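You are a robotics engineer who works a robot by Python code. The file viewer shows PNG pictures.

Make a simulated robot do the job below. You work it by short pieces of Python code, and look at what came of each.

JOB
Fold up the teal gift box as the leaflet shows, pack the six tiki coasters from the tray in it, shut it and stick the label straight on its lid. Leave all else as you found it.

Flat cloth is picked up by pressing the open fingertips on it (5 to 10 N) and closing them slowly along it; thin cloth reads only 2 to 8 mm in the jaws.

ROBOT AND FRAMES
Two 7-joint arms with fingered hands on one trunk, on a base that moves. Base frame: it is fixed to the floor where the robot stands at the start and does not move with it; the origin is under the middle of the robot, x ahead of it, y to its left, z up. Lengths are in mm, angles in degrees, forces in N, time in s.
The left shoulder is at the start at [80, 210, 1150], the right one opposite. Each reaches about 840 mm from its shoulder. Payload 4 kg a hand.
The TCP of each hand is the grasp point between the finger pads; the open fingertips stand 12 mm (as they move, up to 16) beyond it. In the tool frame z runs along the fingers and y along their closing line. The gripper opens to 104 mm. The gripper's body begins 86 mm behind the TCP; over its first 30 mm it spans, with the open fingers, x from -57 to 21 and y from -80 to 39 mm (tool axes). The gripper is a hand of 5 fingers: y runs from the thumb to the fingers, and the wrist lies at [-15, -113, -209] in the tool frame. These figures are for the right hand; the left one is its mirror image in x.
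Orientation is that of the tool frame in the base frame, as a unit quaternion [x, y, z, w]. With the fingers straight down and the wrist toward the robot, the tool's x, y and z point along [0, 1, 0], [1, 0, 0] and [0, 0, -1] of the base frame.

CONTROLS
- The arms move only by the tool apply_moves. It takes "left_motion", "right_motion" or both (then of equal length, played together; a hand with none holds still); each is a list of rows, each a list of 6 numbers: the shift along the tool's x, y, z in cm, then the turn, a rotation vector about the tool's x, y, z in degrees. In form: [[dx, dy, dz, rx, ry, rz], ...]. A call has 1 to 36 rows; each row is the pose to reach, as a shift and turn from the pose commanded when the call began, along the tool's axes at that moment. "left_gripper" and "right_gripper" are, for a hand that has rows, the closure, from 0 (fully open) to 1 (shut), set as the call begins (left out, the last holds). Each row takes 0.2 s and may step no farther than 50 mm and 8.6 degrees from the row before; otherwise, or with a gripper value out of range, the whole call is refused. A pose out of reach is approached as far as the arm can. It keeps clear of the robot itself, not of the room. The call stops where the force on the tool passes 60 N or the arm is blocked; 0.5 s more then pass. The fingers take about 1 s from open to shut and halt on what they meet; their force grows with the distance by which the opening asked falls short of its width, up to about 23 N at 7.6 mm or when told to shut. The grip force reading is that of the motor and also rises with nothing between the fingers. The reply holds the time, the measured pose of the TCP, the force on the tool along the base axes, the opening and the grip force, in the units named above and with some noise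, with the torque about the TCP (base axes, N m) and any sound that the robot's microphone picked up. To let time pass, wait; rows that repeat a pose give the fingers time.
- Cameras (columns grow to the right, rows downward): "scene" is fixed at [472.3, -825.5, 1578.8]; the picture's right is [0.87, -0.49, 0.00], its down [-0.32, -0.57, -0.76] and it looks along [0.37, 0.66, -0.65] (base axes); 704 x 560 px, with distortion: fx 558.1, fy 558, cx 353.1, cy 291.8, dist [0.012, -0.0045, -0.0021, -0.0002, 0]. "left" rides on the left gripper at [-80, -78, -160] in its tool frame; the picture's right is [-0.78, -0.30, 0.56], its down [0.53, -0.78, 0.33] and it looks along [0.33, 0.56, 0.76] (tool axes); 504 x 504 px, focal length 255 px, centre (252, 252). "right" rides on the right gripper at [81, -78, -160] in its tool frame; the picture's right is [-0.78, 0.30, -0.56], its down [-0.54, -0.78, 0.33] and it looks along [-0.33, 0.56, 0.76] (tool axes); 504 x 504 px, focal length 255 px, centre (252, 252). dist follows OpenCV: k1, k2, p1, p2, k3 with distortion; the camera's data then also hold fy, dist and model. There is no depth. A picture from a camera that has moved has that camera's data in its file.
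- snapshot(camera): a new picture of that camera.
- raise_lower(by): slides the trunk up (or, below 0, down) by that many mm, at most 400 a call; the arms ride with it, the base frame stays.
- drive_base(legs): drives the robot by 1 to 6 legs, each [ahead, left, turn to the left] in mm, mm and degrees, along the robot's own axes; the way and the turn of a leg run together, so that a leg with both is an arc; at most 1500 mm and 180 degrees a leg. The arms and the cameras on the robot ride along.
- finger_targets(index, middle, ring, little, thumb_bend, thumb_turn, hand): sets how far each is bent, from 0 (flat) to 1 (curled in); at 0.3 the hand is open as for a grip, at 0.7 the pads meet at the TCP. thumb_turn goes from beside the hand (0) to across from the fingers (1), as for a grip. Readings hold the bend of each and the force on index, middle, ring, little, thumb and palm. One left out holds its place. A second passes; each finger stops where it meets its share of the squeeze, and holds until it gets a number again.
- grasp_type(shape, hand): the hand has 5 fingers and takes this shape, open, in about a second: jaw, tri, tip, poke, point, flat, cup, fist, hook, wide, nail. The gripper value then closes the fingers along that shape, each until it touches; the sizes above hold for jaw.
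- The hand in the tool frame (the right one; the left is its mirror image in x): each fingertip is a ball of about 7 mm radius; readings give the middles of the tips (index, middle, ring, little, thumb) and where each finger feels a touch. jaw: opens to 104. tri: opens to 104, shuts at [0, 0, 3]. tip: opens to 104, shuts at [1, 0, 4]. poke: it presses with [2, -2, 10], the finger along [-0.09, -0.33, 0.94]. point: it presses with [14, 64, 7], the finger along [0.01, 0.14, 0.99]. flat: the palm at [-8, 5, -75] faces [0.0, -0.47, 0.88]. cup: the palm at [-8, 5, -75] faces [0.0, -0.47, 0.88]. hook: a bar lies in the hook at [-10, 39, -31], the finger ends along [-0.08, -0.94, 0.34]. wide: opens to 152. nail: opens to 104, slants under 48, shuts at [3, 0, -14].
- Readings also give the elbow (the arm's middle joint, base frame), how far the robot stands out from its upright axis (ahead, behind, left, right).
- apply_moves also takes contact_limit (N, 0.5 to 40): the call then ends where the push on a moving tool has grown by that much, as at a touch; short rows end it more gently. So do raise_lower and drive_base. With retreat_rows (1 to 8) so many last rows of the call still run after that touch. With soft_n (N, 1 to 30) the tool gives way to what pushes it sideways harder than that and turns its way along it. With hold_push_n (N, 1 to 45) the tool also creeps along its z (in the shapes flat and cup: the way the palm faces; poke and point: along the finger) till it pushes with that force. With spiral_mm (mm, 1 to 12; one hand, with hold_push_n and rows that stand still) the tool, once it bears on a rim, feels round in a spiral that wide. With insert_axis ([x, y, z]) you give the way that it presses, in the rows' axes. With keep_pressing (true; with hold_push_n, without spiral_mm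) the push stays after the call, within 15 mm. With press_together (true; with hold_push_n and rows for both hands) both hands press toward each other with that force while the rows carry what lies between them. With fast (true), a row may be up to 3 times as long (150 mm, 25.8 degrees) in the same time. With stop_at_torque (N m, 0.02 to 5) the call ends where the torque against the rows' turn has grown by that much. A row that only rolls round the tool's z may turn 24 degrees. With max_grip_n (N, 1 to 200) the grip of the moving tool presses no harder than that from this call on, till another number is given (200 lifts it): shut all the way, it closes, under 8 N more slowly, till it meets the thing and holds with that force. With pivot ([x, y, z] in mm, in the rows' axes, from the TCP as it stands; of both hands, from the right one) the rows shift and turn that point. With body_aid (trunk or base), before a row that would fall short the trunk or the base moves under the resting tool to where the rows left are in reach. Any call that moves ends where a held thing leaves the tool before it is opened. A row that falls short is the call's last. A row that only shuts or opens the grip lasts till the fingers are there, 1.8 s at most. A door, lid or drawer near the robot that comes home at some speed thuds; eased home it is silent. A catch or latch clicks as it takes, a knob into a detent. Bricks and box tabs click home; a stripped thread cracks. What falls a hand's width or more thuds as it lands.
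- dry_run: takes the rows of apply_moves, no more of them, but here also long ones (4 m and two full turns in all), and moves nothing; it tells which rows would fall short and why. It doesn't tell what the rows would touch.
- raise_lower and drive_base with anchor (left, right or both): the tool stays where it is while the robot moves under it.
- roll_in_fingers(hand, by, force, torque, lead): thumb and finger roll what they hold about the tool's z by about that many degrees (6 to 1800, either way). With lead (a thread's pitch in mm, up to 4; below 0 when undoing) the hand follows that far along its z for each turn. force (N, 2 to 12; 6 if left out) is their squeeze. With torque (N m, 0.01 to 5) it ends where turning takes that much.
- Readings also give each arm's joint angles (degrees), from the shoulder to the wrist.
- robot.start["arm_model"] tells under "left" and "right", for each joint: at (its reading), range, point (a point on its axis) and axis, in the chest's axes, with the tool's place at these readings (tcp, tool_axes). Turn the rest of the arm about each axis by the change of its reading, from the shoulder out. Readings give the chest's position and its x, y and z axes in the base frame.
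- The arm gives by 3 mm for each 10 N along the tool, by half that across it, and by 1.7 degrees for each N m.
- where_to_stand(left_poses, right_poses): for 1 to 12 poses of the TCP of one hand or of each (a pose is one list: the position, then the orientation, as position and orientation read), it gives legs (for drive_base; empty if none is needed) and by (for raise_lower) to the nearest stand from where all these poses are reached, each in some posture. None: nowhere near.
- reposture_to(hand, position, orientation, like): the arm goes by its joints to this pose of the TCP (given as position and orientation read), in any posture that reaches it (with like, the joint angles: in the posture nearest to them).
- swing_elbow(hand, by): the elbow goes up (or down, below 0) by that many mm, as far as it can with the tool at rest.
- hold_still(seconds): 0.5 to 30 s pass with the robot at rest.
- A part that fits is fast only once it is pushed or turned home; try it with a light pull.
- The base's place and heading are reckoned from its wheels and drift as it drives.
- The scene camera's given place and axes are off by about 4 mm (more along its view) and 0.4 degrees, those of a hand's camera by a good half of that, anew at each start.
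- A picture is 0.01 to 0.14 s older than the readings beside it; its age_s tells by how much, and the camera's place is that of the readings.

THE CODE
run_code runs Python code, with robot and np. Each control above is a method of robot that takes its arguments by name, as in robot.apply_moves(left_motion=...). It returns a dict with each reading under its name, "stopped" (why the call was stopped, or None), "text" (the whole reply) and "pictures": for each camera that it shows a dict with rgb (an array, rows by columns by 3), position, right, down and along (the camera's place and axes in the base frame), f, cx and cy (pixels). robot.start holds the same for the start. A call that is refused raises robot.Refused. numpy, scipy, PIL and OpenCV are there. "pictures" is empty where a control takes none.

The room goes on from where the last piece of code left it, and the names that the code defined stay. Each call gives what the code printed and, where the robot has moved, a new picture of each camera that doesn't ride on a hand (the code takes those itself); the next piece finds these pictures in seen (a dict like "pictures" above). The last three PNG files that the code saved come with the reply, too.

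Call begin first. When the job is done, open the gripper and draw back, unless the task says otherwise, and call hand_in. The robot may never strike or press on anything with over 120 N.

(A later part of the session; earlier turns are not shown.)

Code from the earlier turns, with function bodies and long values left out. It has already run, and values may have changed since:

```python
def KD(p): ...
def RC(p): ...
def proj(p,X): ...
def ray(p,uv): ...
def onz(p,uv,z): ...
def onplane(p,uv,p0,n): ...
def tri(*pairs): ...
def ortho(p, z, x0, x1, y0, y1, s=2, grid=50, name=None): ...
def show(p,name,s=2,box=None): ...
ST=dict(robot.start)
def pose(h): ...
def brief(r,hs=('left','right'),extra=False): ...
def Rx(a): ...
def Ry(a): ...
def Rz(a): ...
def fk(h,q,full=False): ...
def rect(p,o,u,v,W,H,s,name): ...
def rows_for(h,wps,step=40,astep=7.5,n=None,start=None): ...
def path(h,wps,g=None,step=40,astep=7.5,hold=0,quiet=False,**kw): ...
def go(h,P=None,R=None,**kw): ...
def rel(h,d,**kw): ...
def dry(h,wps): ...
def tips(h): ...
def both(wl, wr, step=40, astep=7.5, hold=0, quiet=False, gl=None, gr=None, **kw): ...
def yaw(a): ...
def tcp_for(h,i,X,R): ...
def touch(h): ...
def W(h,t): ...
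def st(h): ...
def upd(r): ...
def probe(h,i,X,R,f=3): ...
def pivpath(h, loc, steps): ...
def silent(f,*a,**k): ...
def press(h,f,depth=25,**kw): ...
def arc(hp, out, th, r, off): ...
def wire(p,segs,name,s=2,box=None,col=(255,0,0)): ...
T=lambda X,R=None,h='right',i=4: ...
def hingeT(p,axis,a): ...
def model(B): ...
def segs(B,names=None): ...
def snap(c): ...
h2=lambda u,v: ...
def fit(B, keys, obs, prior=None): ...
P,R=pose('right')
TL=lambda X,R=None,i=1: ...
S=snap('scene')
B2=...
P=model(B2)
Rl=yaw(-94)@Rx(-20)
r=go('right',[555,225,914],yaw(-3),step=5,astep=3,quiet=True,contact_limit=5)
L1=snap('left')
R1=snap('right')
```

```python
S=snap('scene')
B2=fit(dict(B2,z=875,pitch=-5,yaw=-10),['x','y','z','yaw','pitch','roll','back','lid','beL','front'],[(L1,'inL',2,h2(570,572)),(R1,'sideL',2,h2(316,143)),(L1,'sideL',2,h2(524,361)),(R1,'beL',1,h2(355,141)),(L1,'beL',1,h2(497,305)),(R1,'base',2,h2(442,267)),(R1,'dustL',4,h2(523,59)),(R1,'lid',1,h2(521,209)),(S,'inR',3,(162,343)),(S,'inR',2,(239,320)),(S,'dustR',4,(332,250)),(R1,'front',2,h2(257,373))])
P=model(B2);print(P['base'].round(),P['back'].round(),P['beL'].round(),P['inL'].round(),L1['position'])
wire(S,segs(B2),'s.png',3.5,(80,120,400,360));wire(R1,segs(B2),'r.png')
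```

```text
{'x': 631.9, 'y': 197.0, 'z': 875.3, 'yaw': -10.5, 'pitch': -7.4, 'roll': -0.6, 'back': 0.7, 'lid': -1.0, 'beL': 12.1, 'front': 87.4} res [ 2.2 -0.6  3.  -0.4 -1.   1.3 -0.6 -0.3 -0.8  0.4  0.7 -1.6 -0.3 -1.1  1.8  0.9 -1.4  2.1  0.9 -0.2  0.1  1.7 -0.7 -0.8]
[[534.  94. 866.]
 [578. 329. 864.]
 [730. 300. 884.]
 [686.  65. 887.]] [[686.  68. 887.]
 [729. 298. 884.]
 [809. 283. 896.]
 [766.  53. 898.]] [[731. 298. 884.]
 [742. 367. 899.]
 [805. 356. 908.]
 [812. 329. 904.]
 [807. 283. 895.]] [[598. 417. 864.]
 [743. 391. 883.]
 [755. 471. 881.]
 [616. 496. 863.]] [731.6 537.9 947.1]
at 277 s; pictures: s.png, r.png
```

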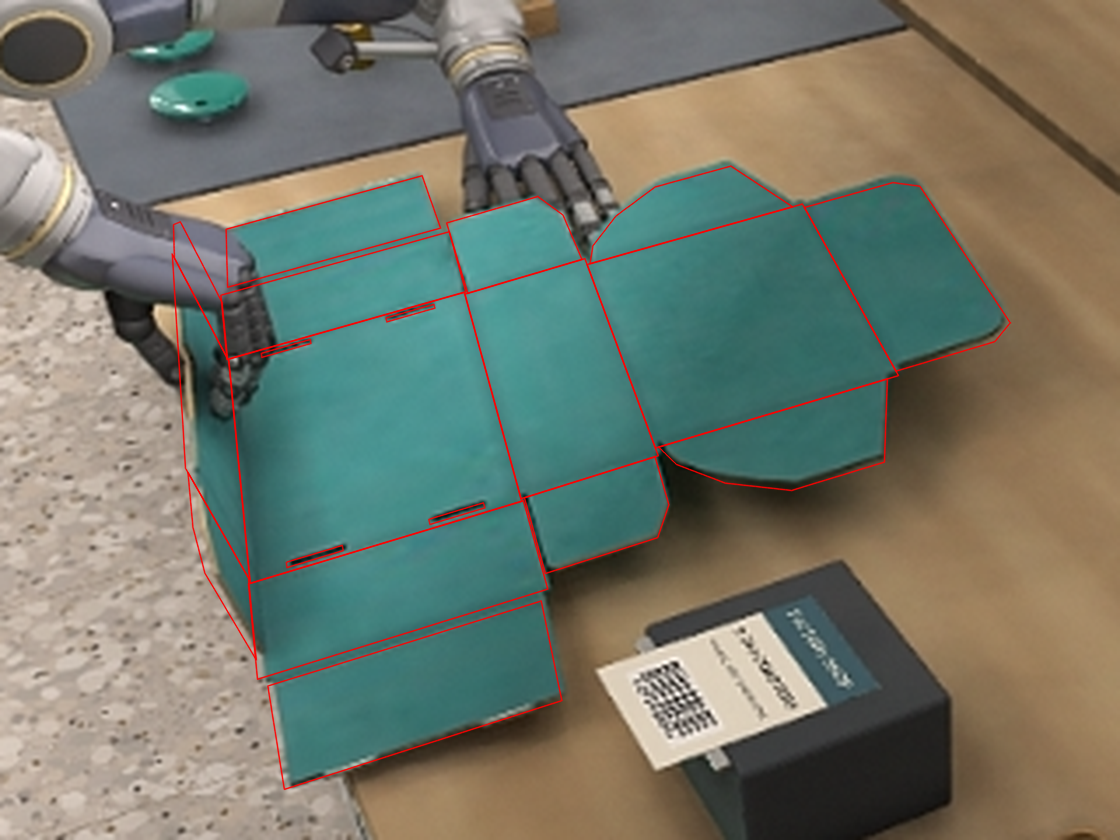

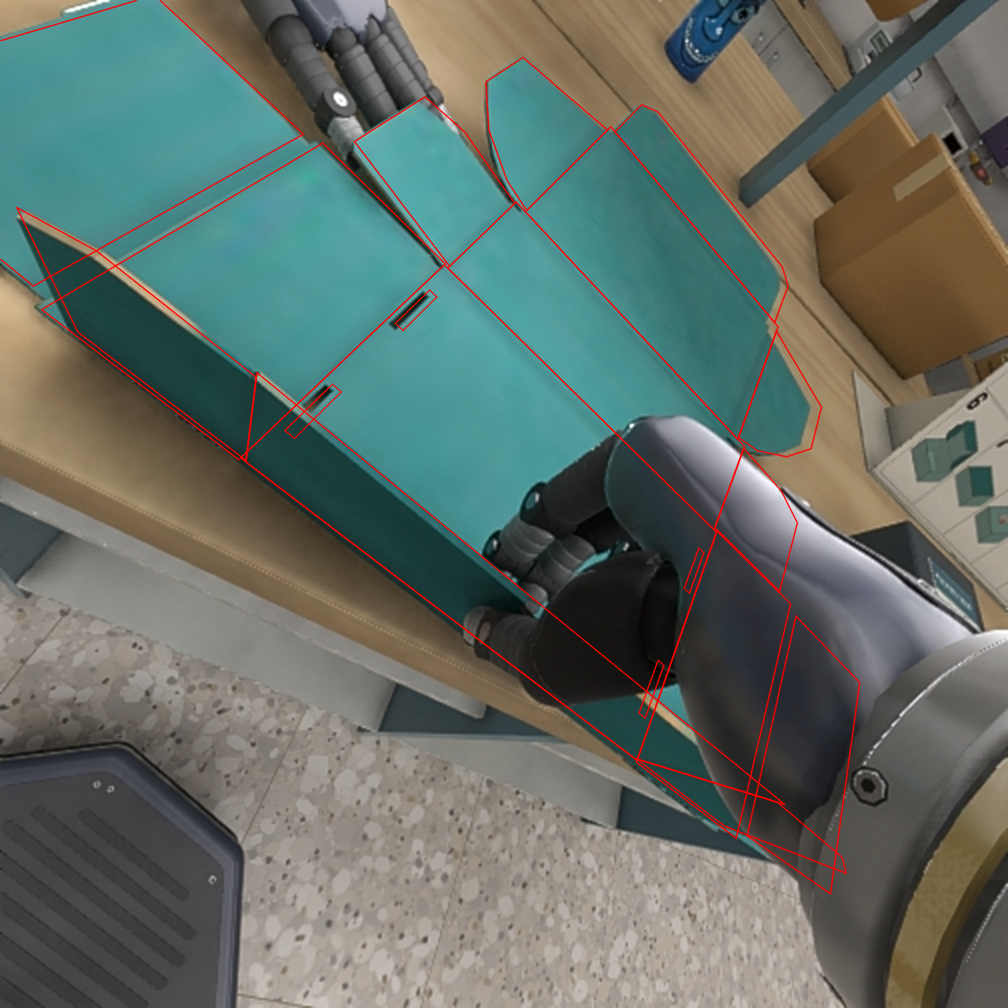

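```python
r=go('right',[562,228,915.5],yaw(14),step=5,astep=2.5,hold=2,quiet=True);st('right');st('left')
r=path('left',[TL([800,290,875])],step=6,quiet=True,contact_limit=6);st('left');print(tips('left'))
L1=snap('left');R1=snap('right');S=snap('scene');show(L1,'l.png');show(R1,'r.png');show(S,'s.png',3.5,(80,120,400,360))
```

```text
right P [562.9, 227.7, 915.5] F [-0.3, -0.4, 1.9] ff [9.4, 1.2, 0.1, 0.0, 11.3, 0.0] touch [(0, [6.8, 2.9, 1.9], [564.2, 235.0, 913.6]), (1, [-8.1, -4.5, 2.6], [560.4, 218.8, 912.9]), (4, [-1.0, -4.1, 2.2], [559.1, 225.8, 913.3])]
left P [801.9, 404.8, 822.4] F [1.0, 0.9, -1.5] ff [0.0, 1.0, 0.1, 0.1, 0.1, 0.0] touch [(1, [8.6, 79.3, -59.3], [807.0, 350.0, 905.2])]
left P [798.3, 384.3, 820.0] F [-0.3, 0.0, -0.6] ff [0.0, 1.0, 0.0, 0.0, 0.1, 0.1] touch [(1, [9.2, 73.4, -58.4], [803.8, 335.2, 900.2])]
[[780.5 305.5 872.4]
 [803.1 291.  874.9]
 [824.7 298.5 877. ]
 [849.6 322.5 877.2]
 [755.4 349.6 883.9]]
at 281 s; pictures: scene, l.png, r.png, s.png
```

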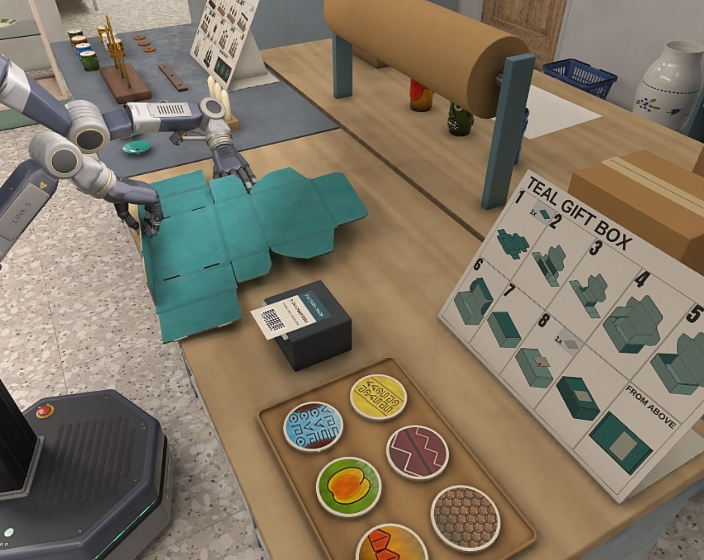

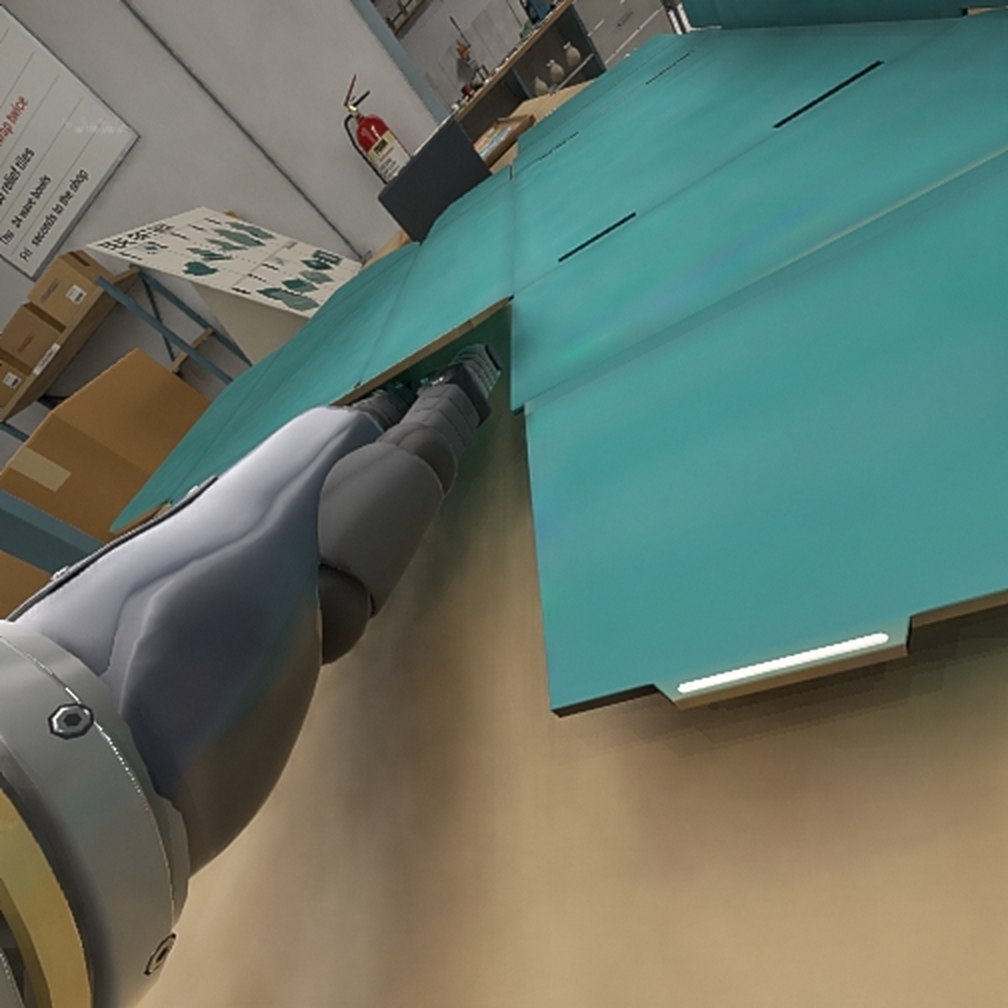

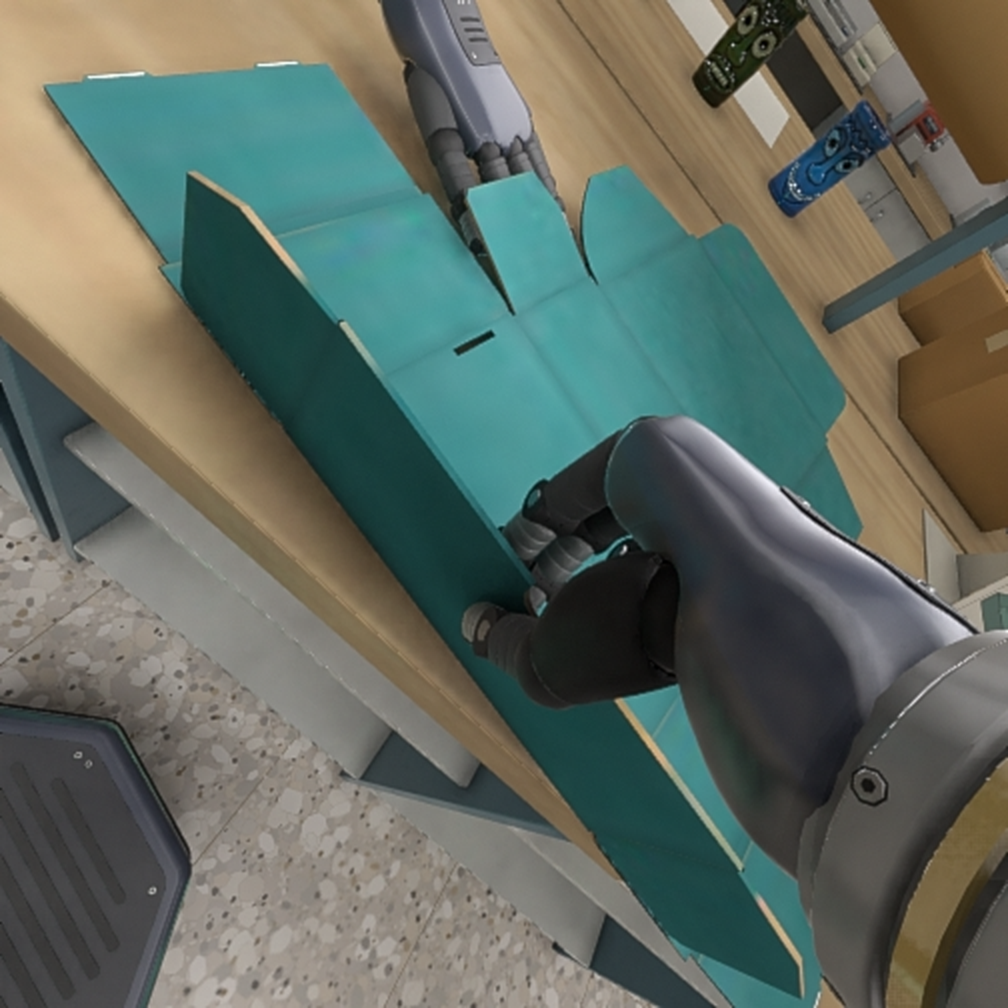

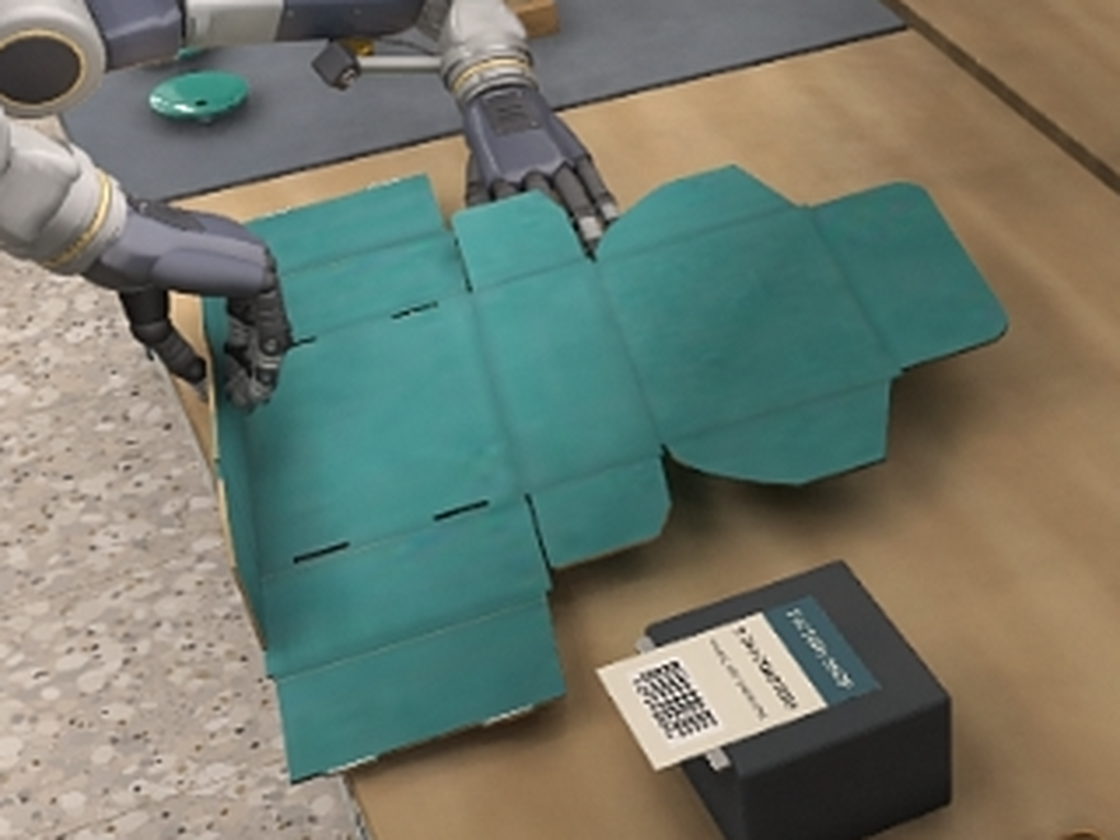

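```python
B=dict(x=636,y=197,z=863,yaw=-10.5,front=91)
def Lc(x,y,z,b=None):
    b=B if b is None else b
    return np.array([b['x'],b['y'],b['z']])+Rz(b['yaw'])@np.array([x,y,z],float)
def Li(X,b=None):
    b=B if b is None else b
    return ((np.array(X,float)-[b['x'],b['y'],b['z']])@Rz(b['yaw'])).round(1)
print(Li(tips('left')))
Rl=yaw(-100)@Rx(-21)
r=path('left',[TL(Lc(155,84,14))],step=6,astep=2,quiet=True,contact_limit=8);st('left');print(Li(tips('left')))
r=rel('right',[0,0,0.01],g=0.0,hold=4,quiet=True)
Rr=yaw(-10.5)
r=path('right',[(pose('right')[0]+[0,0,15],Rr),(Lc(-72,62,62),Rr)],step=15,quiet=True);st('right');print(Li(tips('right')))
L1=snap('left');R1=snap('right');S=snap('scene');show(R1,'r.png');show(S,'s.png',3.5,(80,120,400,360))
```

```text
[[122.3 133.    9.4]
 [147.2 122.9  11.9]
 [167.  134.2  14. ]
 [187.2 162.3  14.2]
 [ 89.6 171.8  20.9]]
left P [808.1, 342.4, 821.3] F [0.1, 0.2, -2.1] ff [0.0, 0.2, 0.0, 0.0, 0.0, 0.9] touch []
[[131.5  93.4  14.8]
 [155.3  83.5  12.5]
 [176.4  91.7  16.2]
 [197.6 118.3  16.7]
 [103.1 136.9  22.8]]
right P [577.1, 270.9, 925.1] F [0.0, -0.7, 0.0] ff [0.0, 0.1, 0.0, 0.0, 0.0, 0.1] touch []
[[ -11.8   67.6   59.6]
 [ -12.2   51.    58.8]
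 [ -12.6   34.2   61.9]
 [ -15.    19.5   80. ]
 [-130.2   62.5   60. ]]
at 292 s; pictures: scene, r.png, s.png
```

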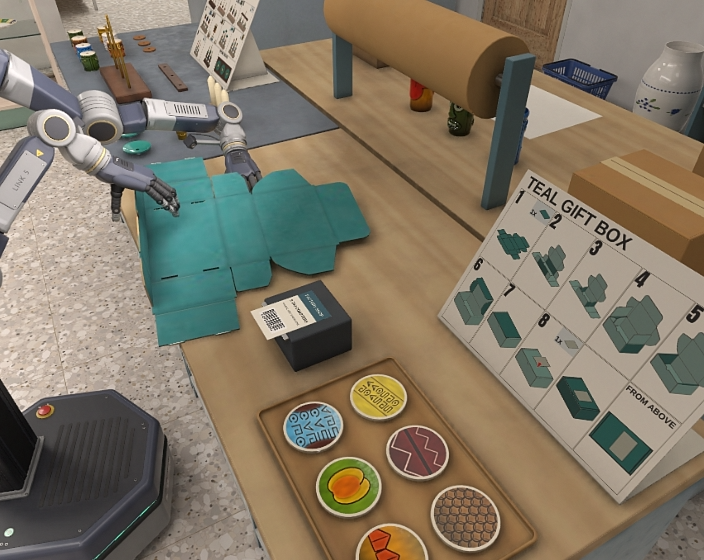

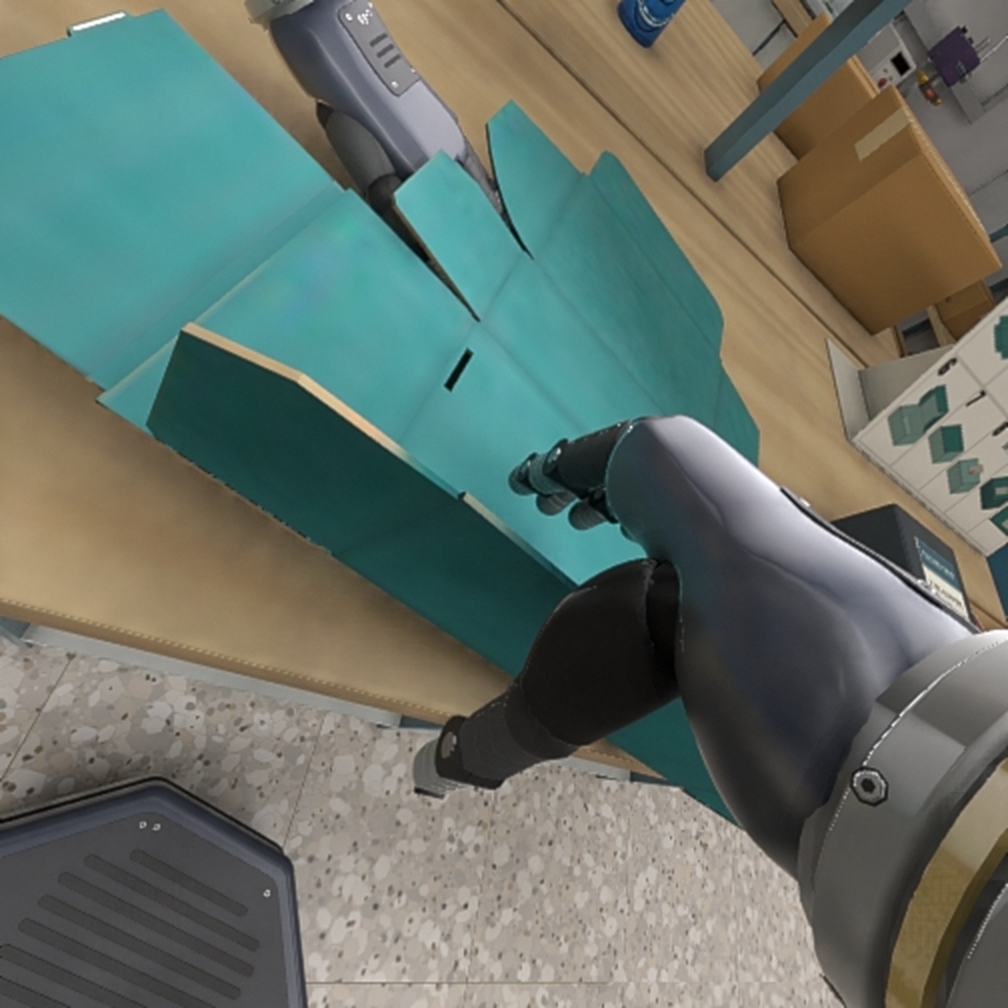

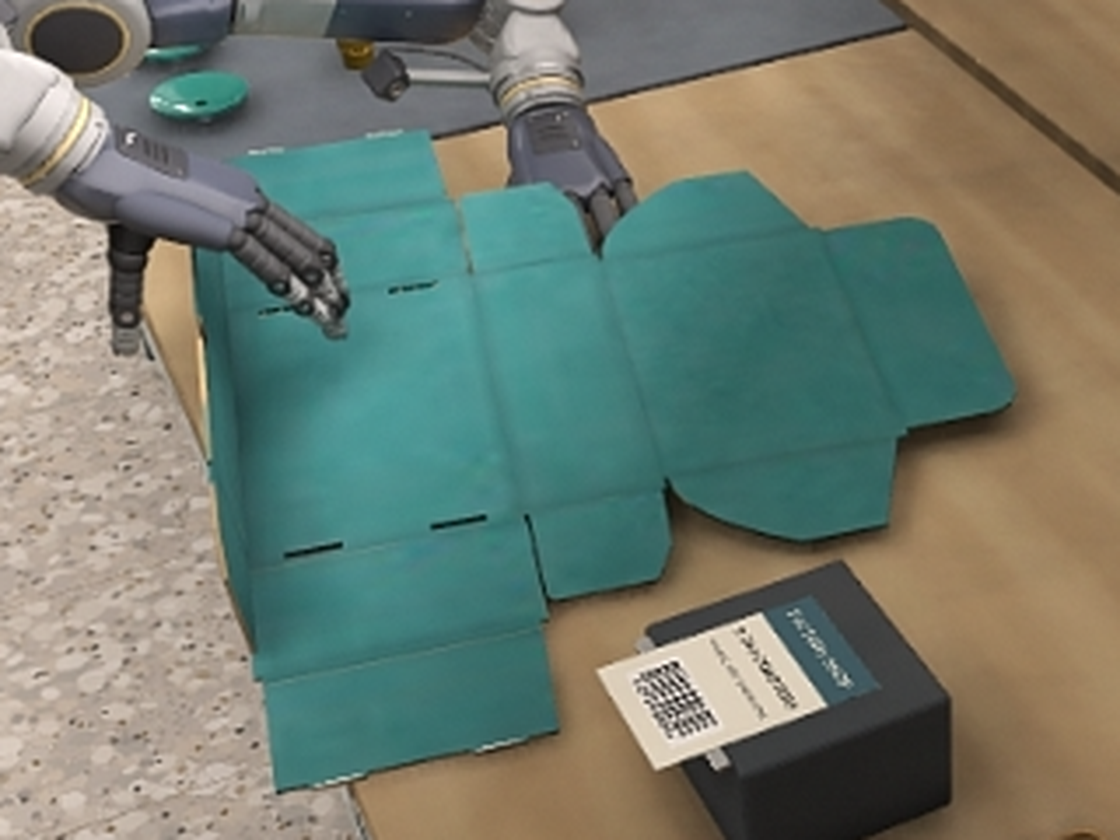

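```python
r=go('right',Lc(-73,66,35),Rr,step=10,quiet=True);st('right');st('left')
r=go('right',Lc(-73,66,14),Rr,step=4,quiet=True,contact_limit=15);st('right');st('left')
L1=snap('left');R1=snap('right');S=snap('scene');show(R1,'r.png');show(L1,'l.png');wire(S,segs(dict(B,back=20)),'s.png',3.5,(80,120,400,360))
```

```text
right P [576.4, 276.0, 899.5] F [-0.2, 0.4, 0.7] ff [0.0, 0.0, 0.0, 0.0, 0.0, 0.0] touch []
left P [808.4, 342.6, 821.4] F [0.4, 0.1, -1.1] ff [0.1, 0.0, 0.4, 0.0, 0.1, 0.3] touch [(2, [32.1, 66.0, -63.3], [833.7, 298.8, 904.1])]
right P [577.7, 276.0, 879.6] F [-2.6, -0.2, 11.3] ff [0.0, 11.2, 0.0, 0.0, 0.1, 0.0] touch [(1, [-9.6, 62.1, 10.8], [637.2, 255.0, 870.4])]
left P [808.5, 343.0, 820.2] F [0.5, 1.5, -3.6] ff [4.1, 0.0, 0.0, 0.1, 0.0, 0.0] touch [(0, [-13.9, 71.9, -58.9], [787.2, 299.4, 900.7])]
at 295 s; pictures: scene, r.png, l.png, s.png
```

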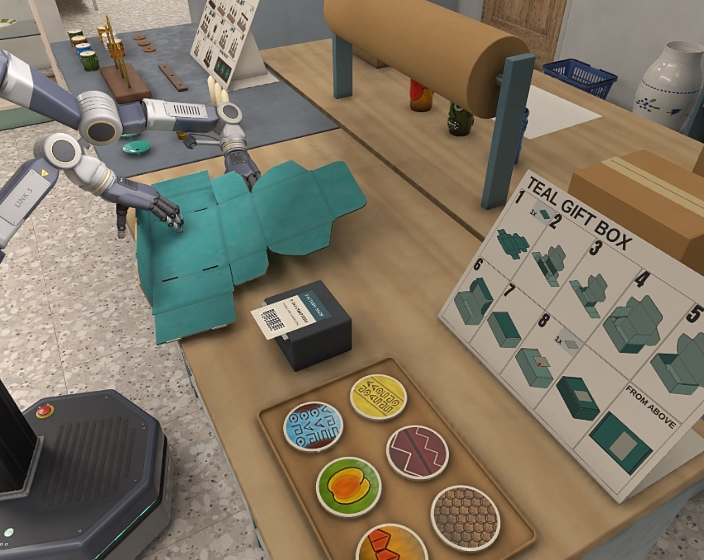

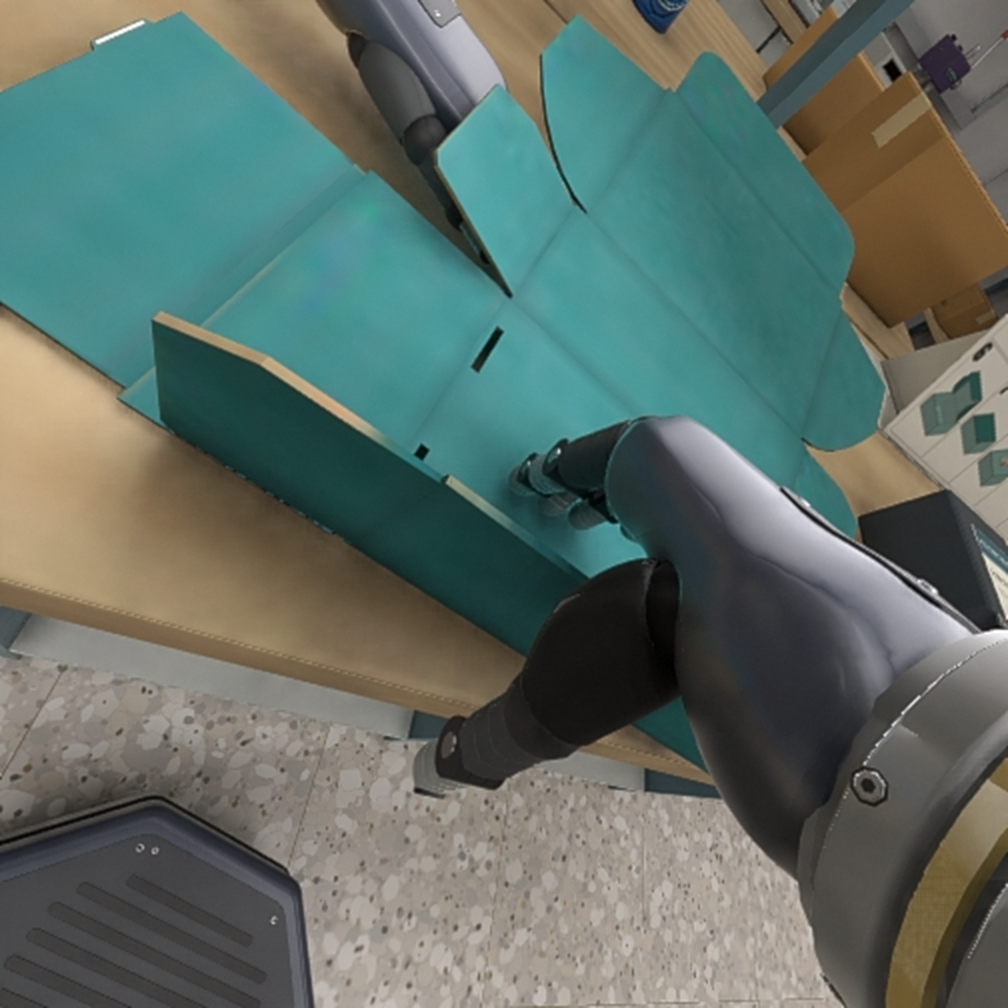

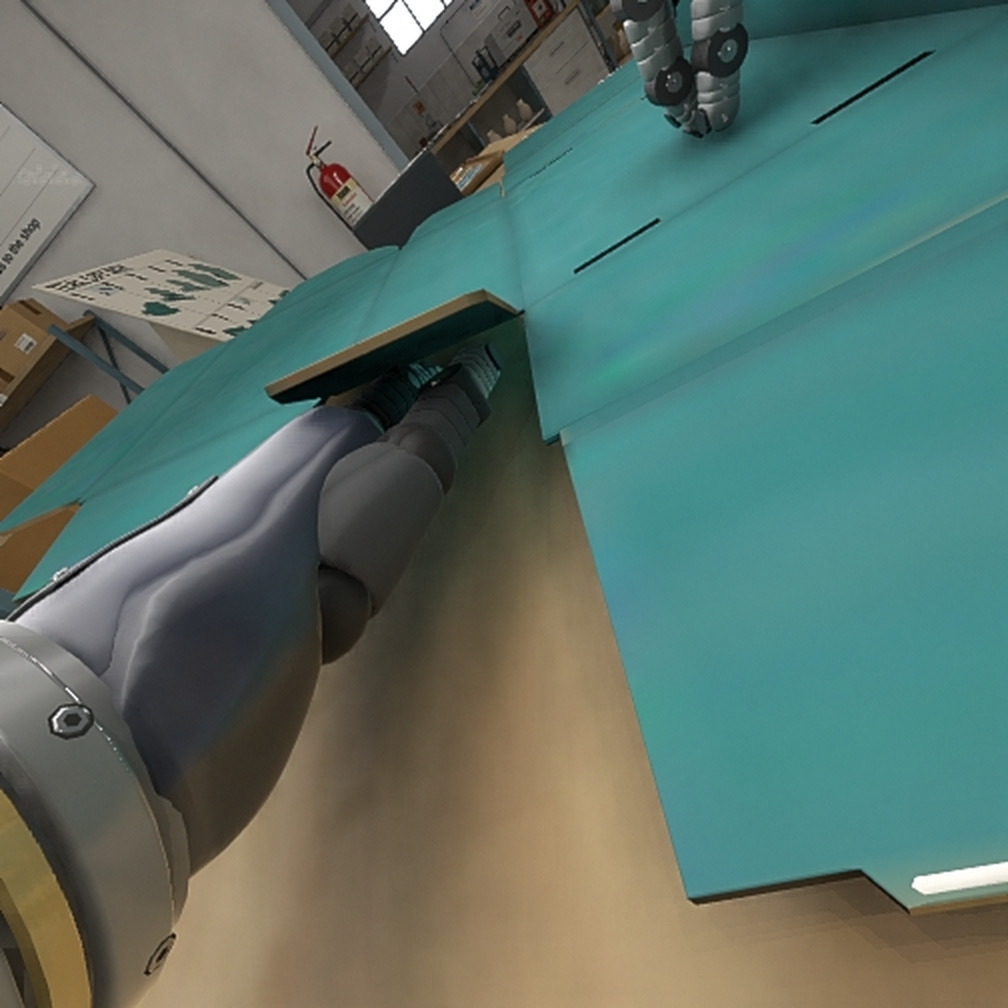

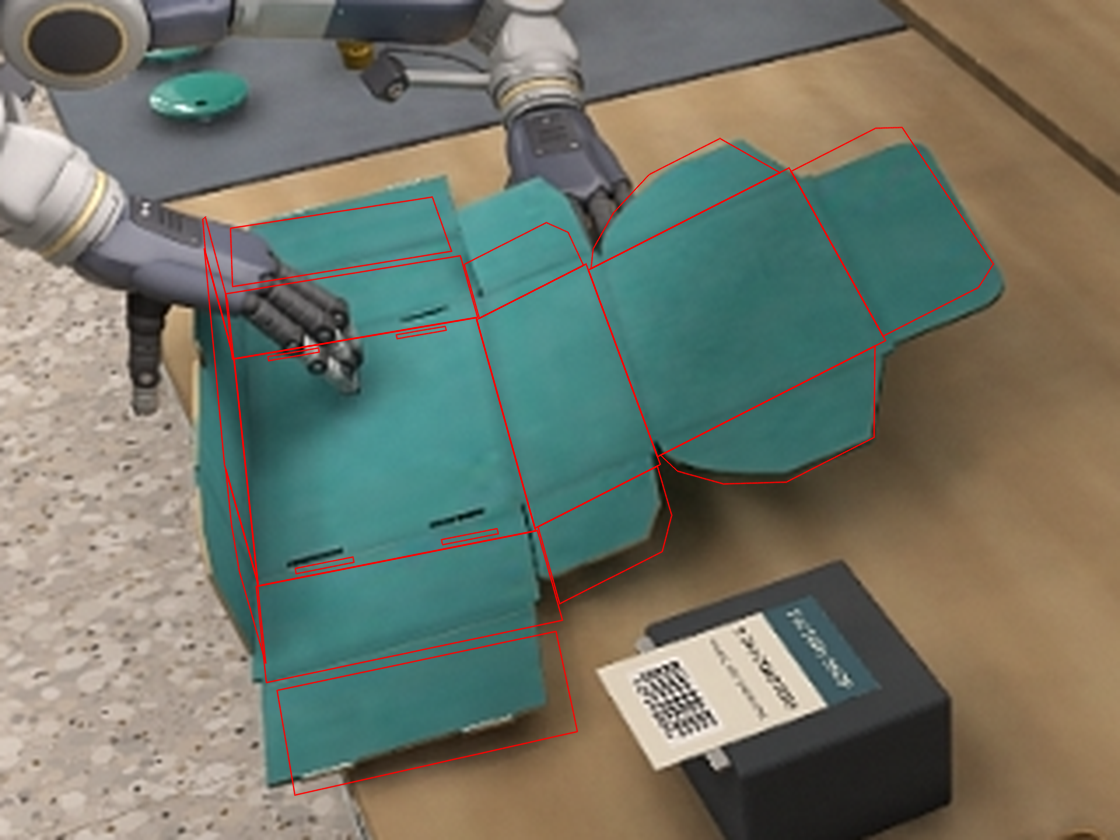

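```python
def stl(h):
    print(h,'Ploc',Li(ST[h+'_position']),'F',ST.get(h+'_ft_force'),'ff',ST[h+'_finger forces'],'touch',[(i,list(Li(W(h,t)))) for i,t in enumerate(ST.get(h+'_touch') or []) if t is not None])
Rl=yaw(-100)@Rx(-29)
r=path('left',[TL(Lc(158,70,22))],step=4,astep=2,quiet=True,contact_limit=10);stl('left');print(Li(tips('left')),Li(snap('left')['position']))
r=rel('right',[0,0,0.01],hold=5,hold_push_n=22,keep_pressing=True,quiet=True);stl('right');stl('left')
L1=snap('left');R1=snap('right');S=snap('scene');wire(R1,segs(dict(B,back=25)),'r.png');wire(S,segs(dict(B,back=25)),'s.png',3.5,(80,120,400,360))
```

```text
left Ploc [145.3 153.5 -41.1] F [2.0, 3.2, -4.4] ff [4.1, 0.0, 0.1, 0.1, 1.9, 0.0] touch [(0, [131.2, 105.1, 40.1]), (4, [98.0, 122.7, 31.2])]
[[134.8  81.   28.4]
 [157.3  71.3  22.8]
 [178.7  80.7  27.5]
 [200.  106.6  24.9]
 [104.4 127.2  26.1]] [ 63.1 300.4  60.1]
right Ploc [-69.5  64.2  16.5] F [-3.3, -4.1, 20.3] ff [0.0, 20.6, 0.0, 0.0, 0.0, 0.0] touch [(1, [-6.1, 52.1, 9.1])]
left Ploc [145.  153.2 -41.8] F [3.0, 2.4, -6.8] ff [4.9, 0.1, 0.0, 0.1, 3.6, 0.1] touch [(0, [130.9, 104.7, 41.2]), (4, [96.2, 120.9, 30.1])]
at 298 s; pictures: scene, r.png, s.png
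```

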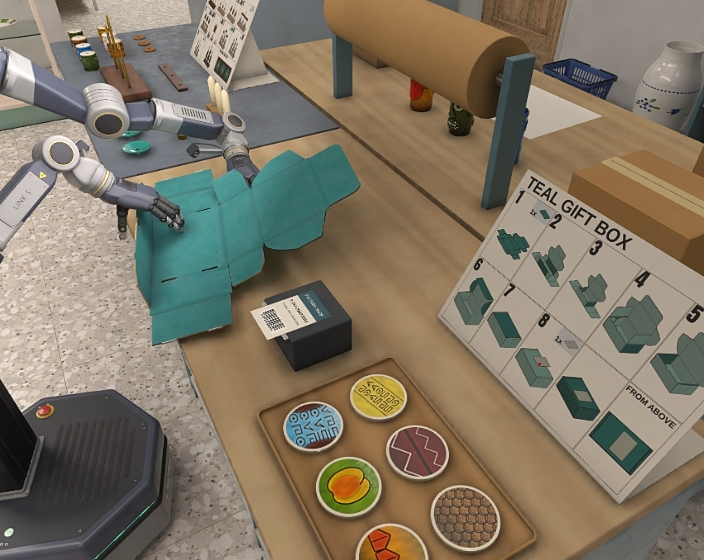

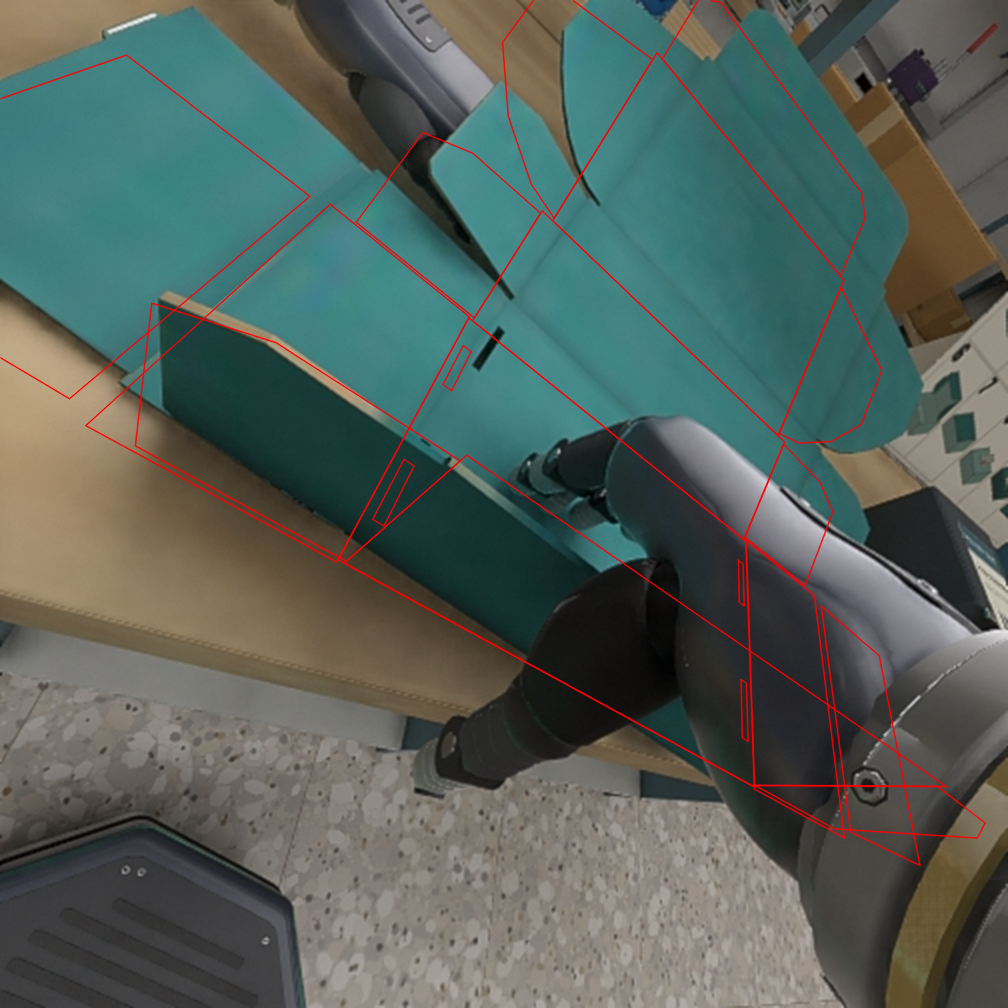

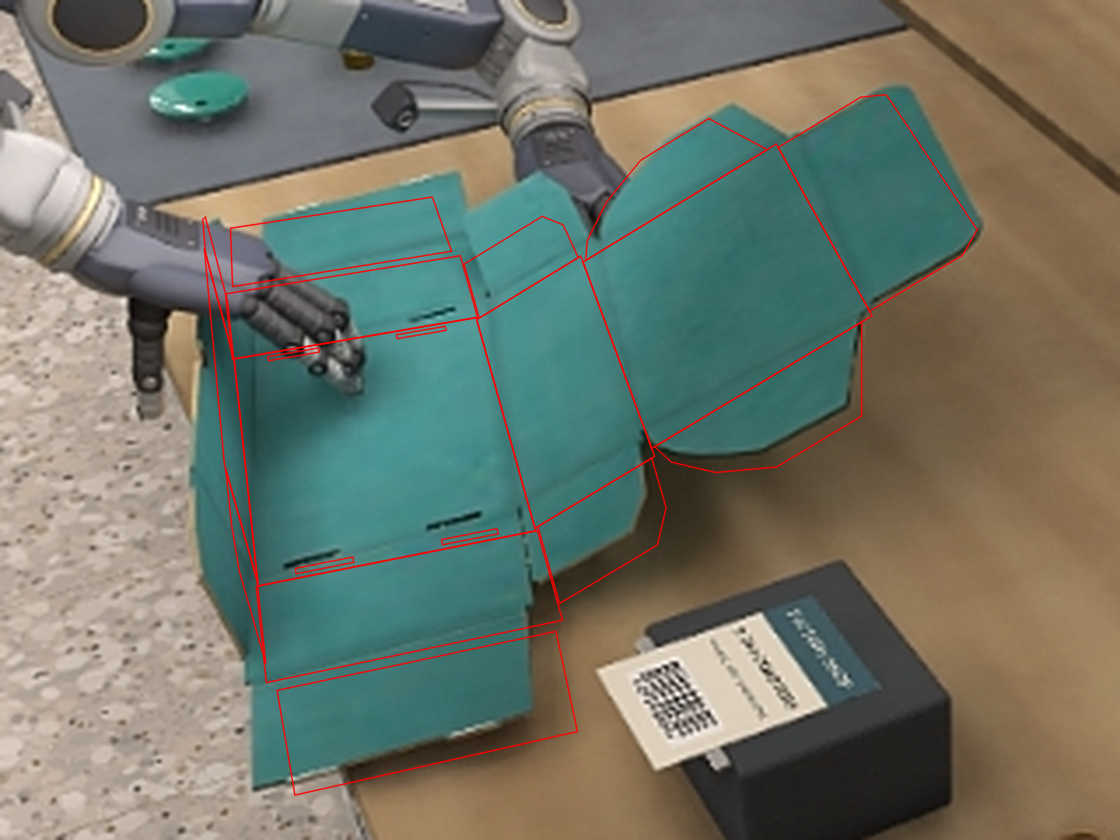

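```python
print(ST['left_bend'])
for k in range(2):
    r=upd(robot.finger_targets(hand='left',thumb_bend=0.85,thumb_turn=0.4));print(r['left_bend'],r['left_fingertips'][4],Li(tips('left')[4]));stl('left');stl('right')
L1=snap('left');R1=snap('right');S=snap('scene');show(R1,'r.png');show(L1,'l.png')
```

```text
[0.0, 0.01, 0.0, 0.0, 0.7, 0.0]
[0.0, 0.01, 0.0, 0.05, 0.82, 0.06] [-62.1, 33.3, -50.3] [ 84.8 148.7  19.1]
left Ploc [146.8 154.5 -41. ] F [5.9, 0.5, -1.4] ff [6.2, 0.0, 0.0, 0.0, 5.8, 0.0] touch [(0, [132.8, 120.5, 43.3]), (4, [77.3, 150.3, 17.1])]
right Ploc [-69.8  65.7  15.2] F [-2.3, -1.5, 19.5] ff [0.0, 20.2, 0.1, 0.0, 0.1, 0.0] touch [(1, [-13.3, 54.4, 5.7])]
[0.0, 0.01, 0.0, 0.05, 0.86, 0.28] [-59.5, 20.4, -33.4] [ 86.8 149.1   5.9]
left Ploc [145.8 151.4 -34. ] F [3.7, -3.9, 7.1] ff [4.3, 0.0, 0.1, 0.1, 10.4, 0.1] touch [(0, [130.6, 121.5, 52.2]), (4, [82.7, 152.0, -1.3])]
right Ploc [-73.6  68.2   9.2] F [-8.1, 2.1, 19.2] ff [0.1, 19.8, 0.0, 0.0, 0.0, 0.1] touch [(1, [-13.9, 57.3, -0.2])]
at 301 s; pictures: scene, r.png, l.png
```

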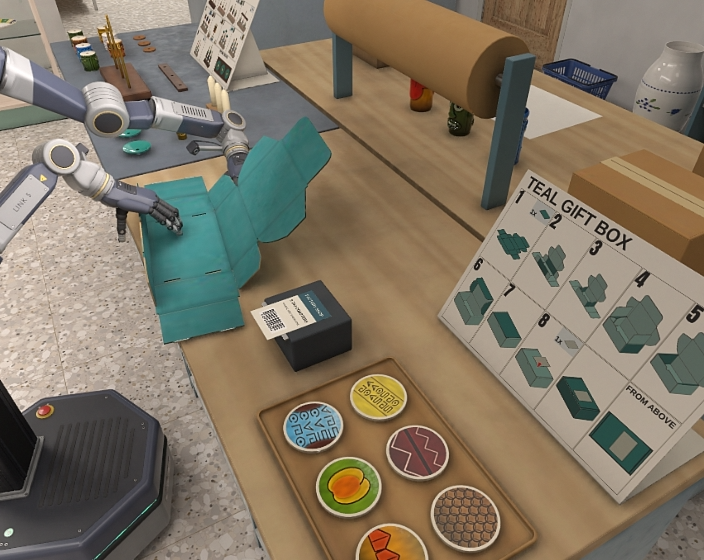

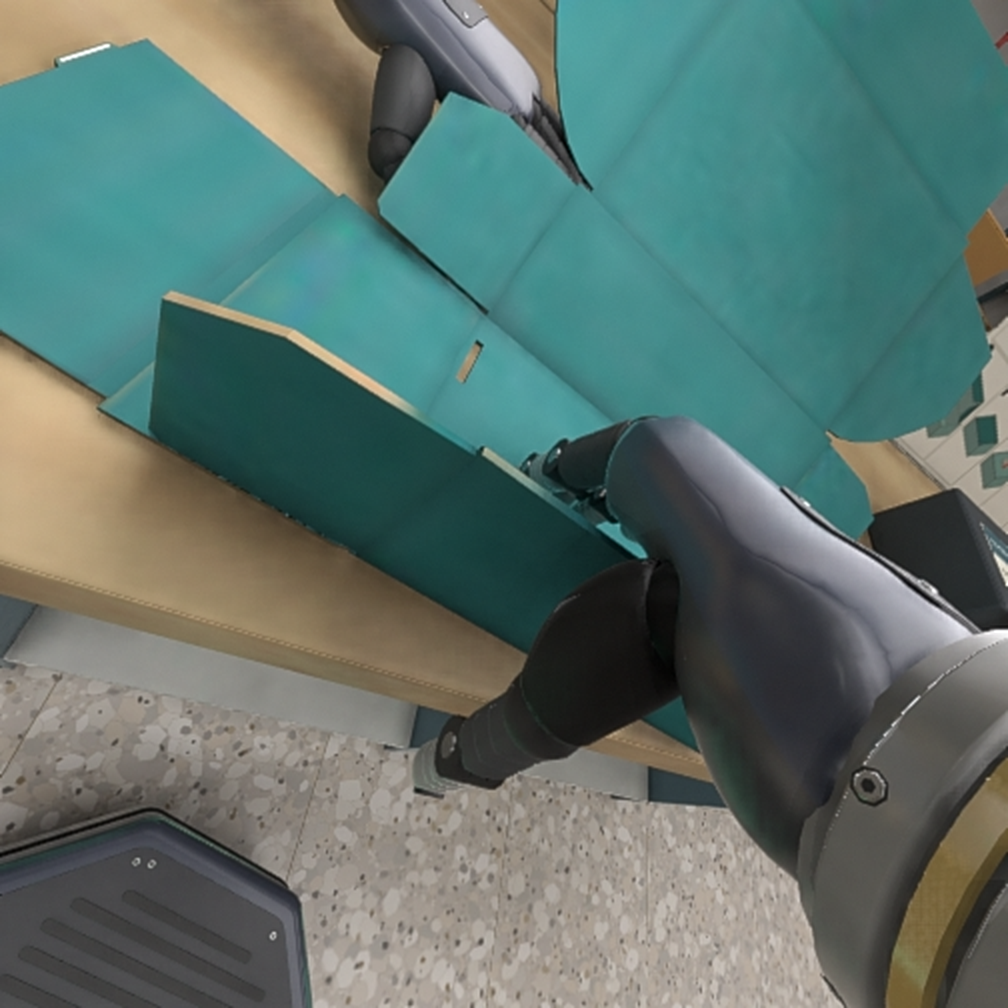

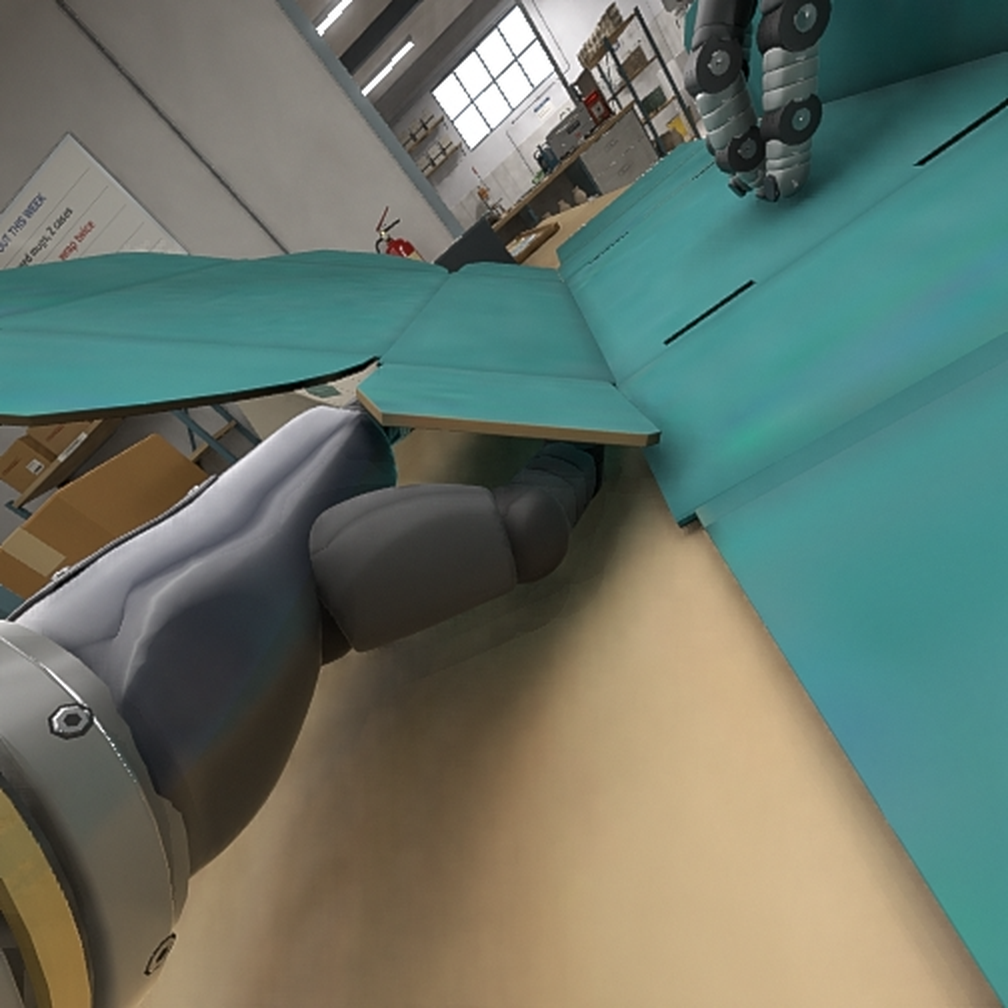

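```python
R=pose('left')[1]@Rx(12)
r=path('left',pivpath('left',[-13,85,-40],[([0,0,-2],R)]),step=5,astep=3,quiet=True);stl('left');print(r['left_bend'],Li(tips('left')))
for k in range(3):
    r=upd(robot.finger_targets(hand='left',thumb_bend=0.9,thumb_turn=0.95));print(r['left_bend'],r['left_fingertips'][4],Li(tips('left')[4]));stl('left')
    if r['left_finger forces'][4]>4: break
stl('right')
L1=snap('left');R1=snap('right');S=snap('scene');show(R1,'r.png');show(L1,'l.png')
```

```text
left Ploc [145.  166.9 -29. ] F [3.6, 2.6, -2.1] ff [4.0, 0.1, 0.0, 0.1, 0.7, 0.0] touch [(0, [128.8, 122.1, 50.3]), (4, [76.8, 159.4, 14.9])]
[0.0, 0.01, 0.0, 0.04, 0.8, 0.26] [[133.5  80.   27.1]
 [157.   72.8  15.9]
 [178.4  81.1  22.4]
 [199.  107.2  23. ]
 [ 81.6 161.1  10.3]]
[0.0, 0.01, 0.0, 0.03, 0.96, 0.3] [-47.0, 29.9, -33.8] [ 98.  147.6  12.3]
left Ploc [144.8 166.7 -28.9] F [2.8, 1.4, -2.4] ff [3.8, 0.0, 0.0, 0.0, 0.0, 0.0] touch [(0, [128.8, 124.5, 50.1])]
[0.0, 0.01, 0.0, 0.03, 0.95, 0.32] [-44.8, 27.9, -31.3] [100.3 148.9   9.2]
left Ploc [145.  166.6 -28.9] F [3.1, 0.6, -2.6] ff [3.8, 0.0, 0.0, 0.0, 0.0, 0.1] touch [(0, [128.1, 125.2, 51.0])]
[0.0, 0.01, 0.0, 0.03, 0.95, 0.32] [-44.9, 29.2, -31.1] [100.1 147.7   9.3]
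left Ploc [145.  166.6 -28.9] F [2.2, 2.3, -1.9] ff [3.0, 0.1, 0.0, 0.0, 0.0, 0.1] touch [(0, [128.8, 125.3, 50.9])]
right Ploc [-68.9  68.1   8.1] F [0.1, -0.2, 21.7] ff [0.0, 21.2, 0.1, 0.0, 0.0, 0.0] touch [(1, [-5.3, 57.1, 0.5])]
at 306 s; pictures: scene, r.png, l.png
```

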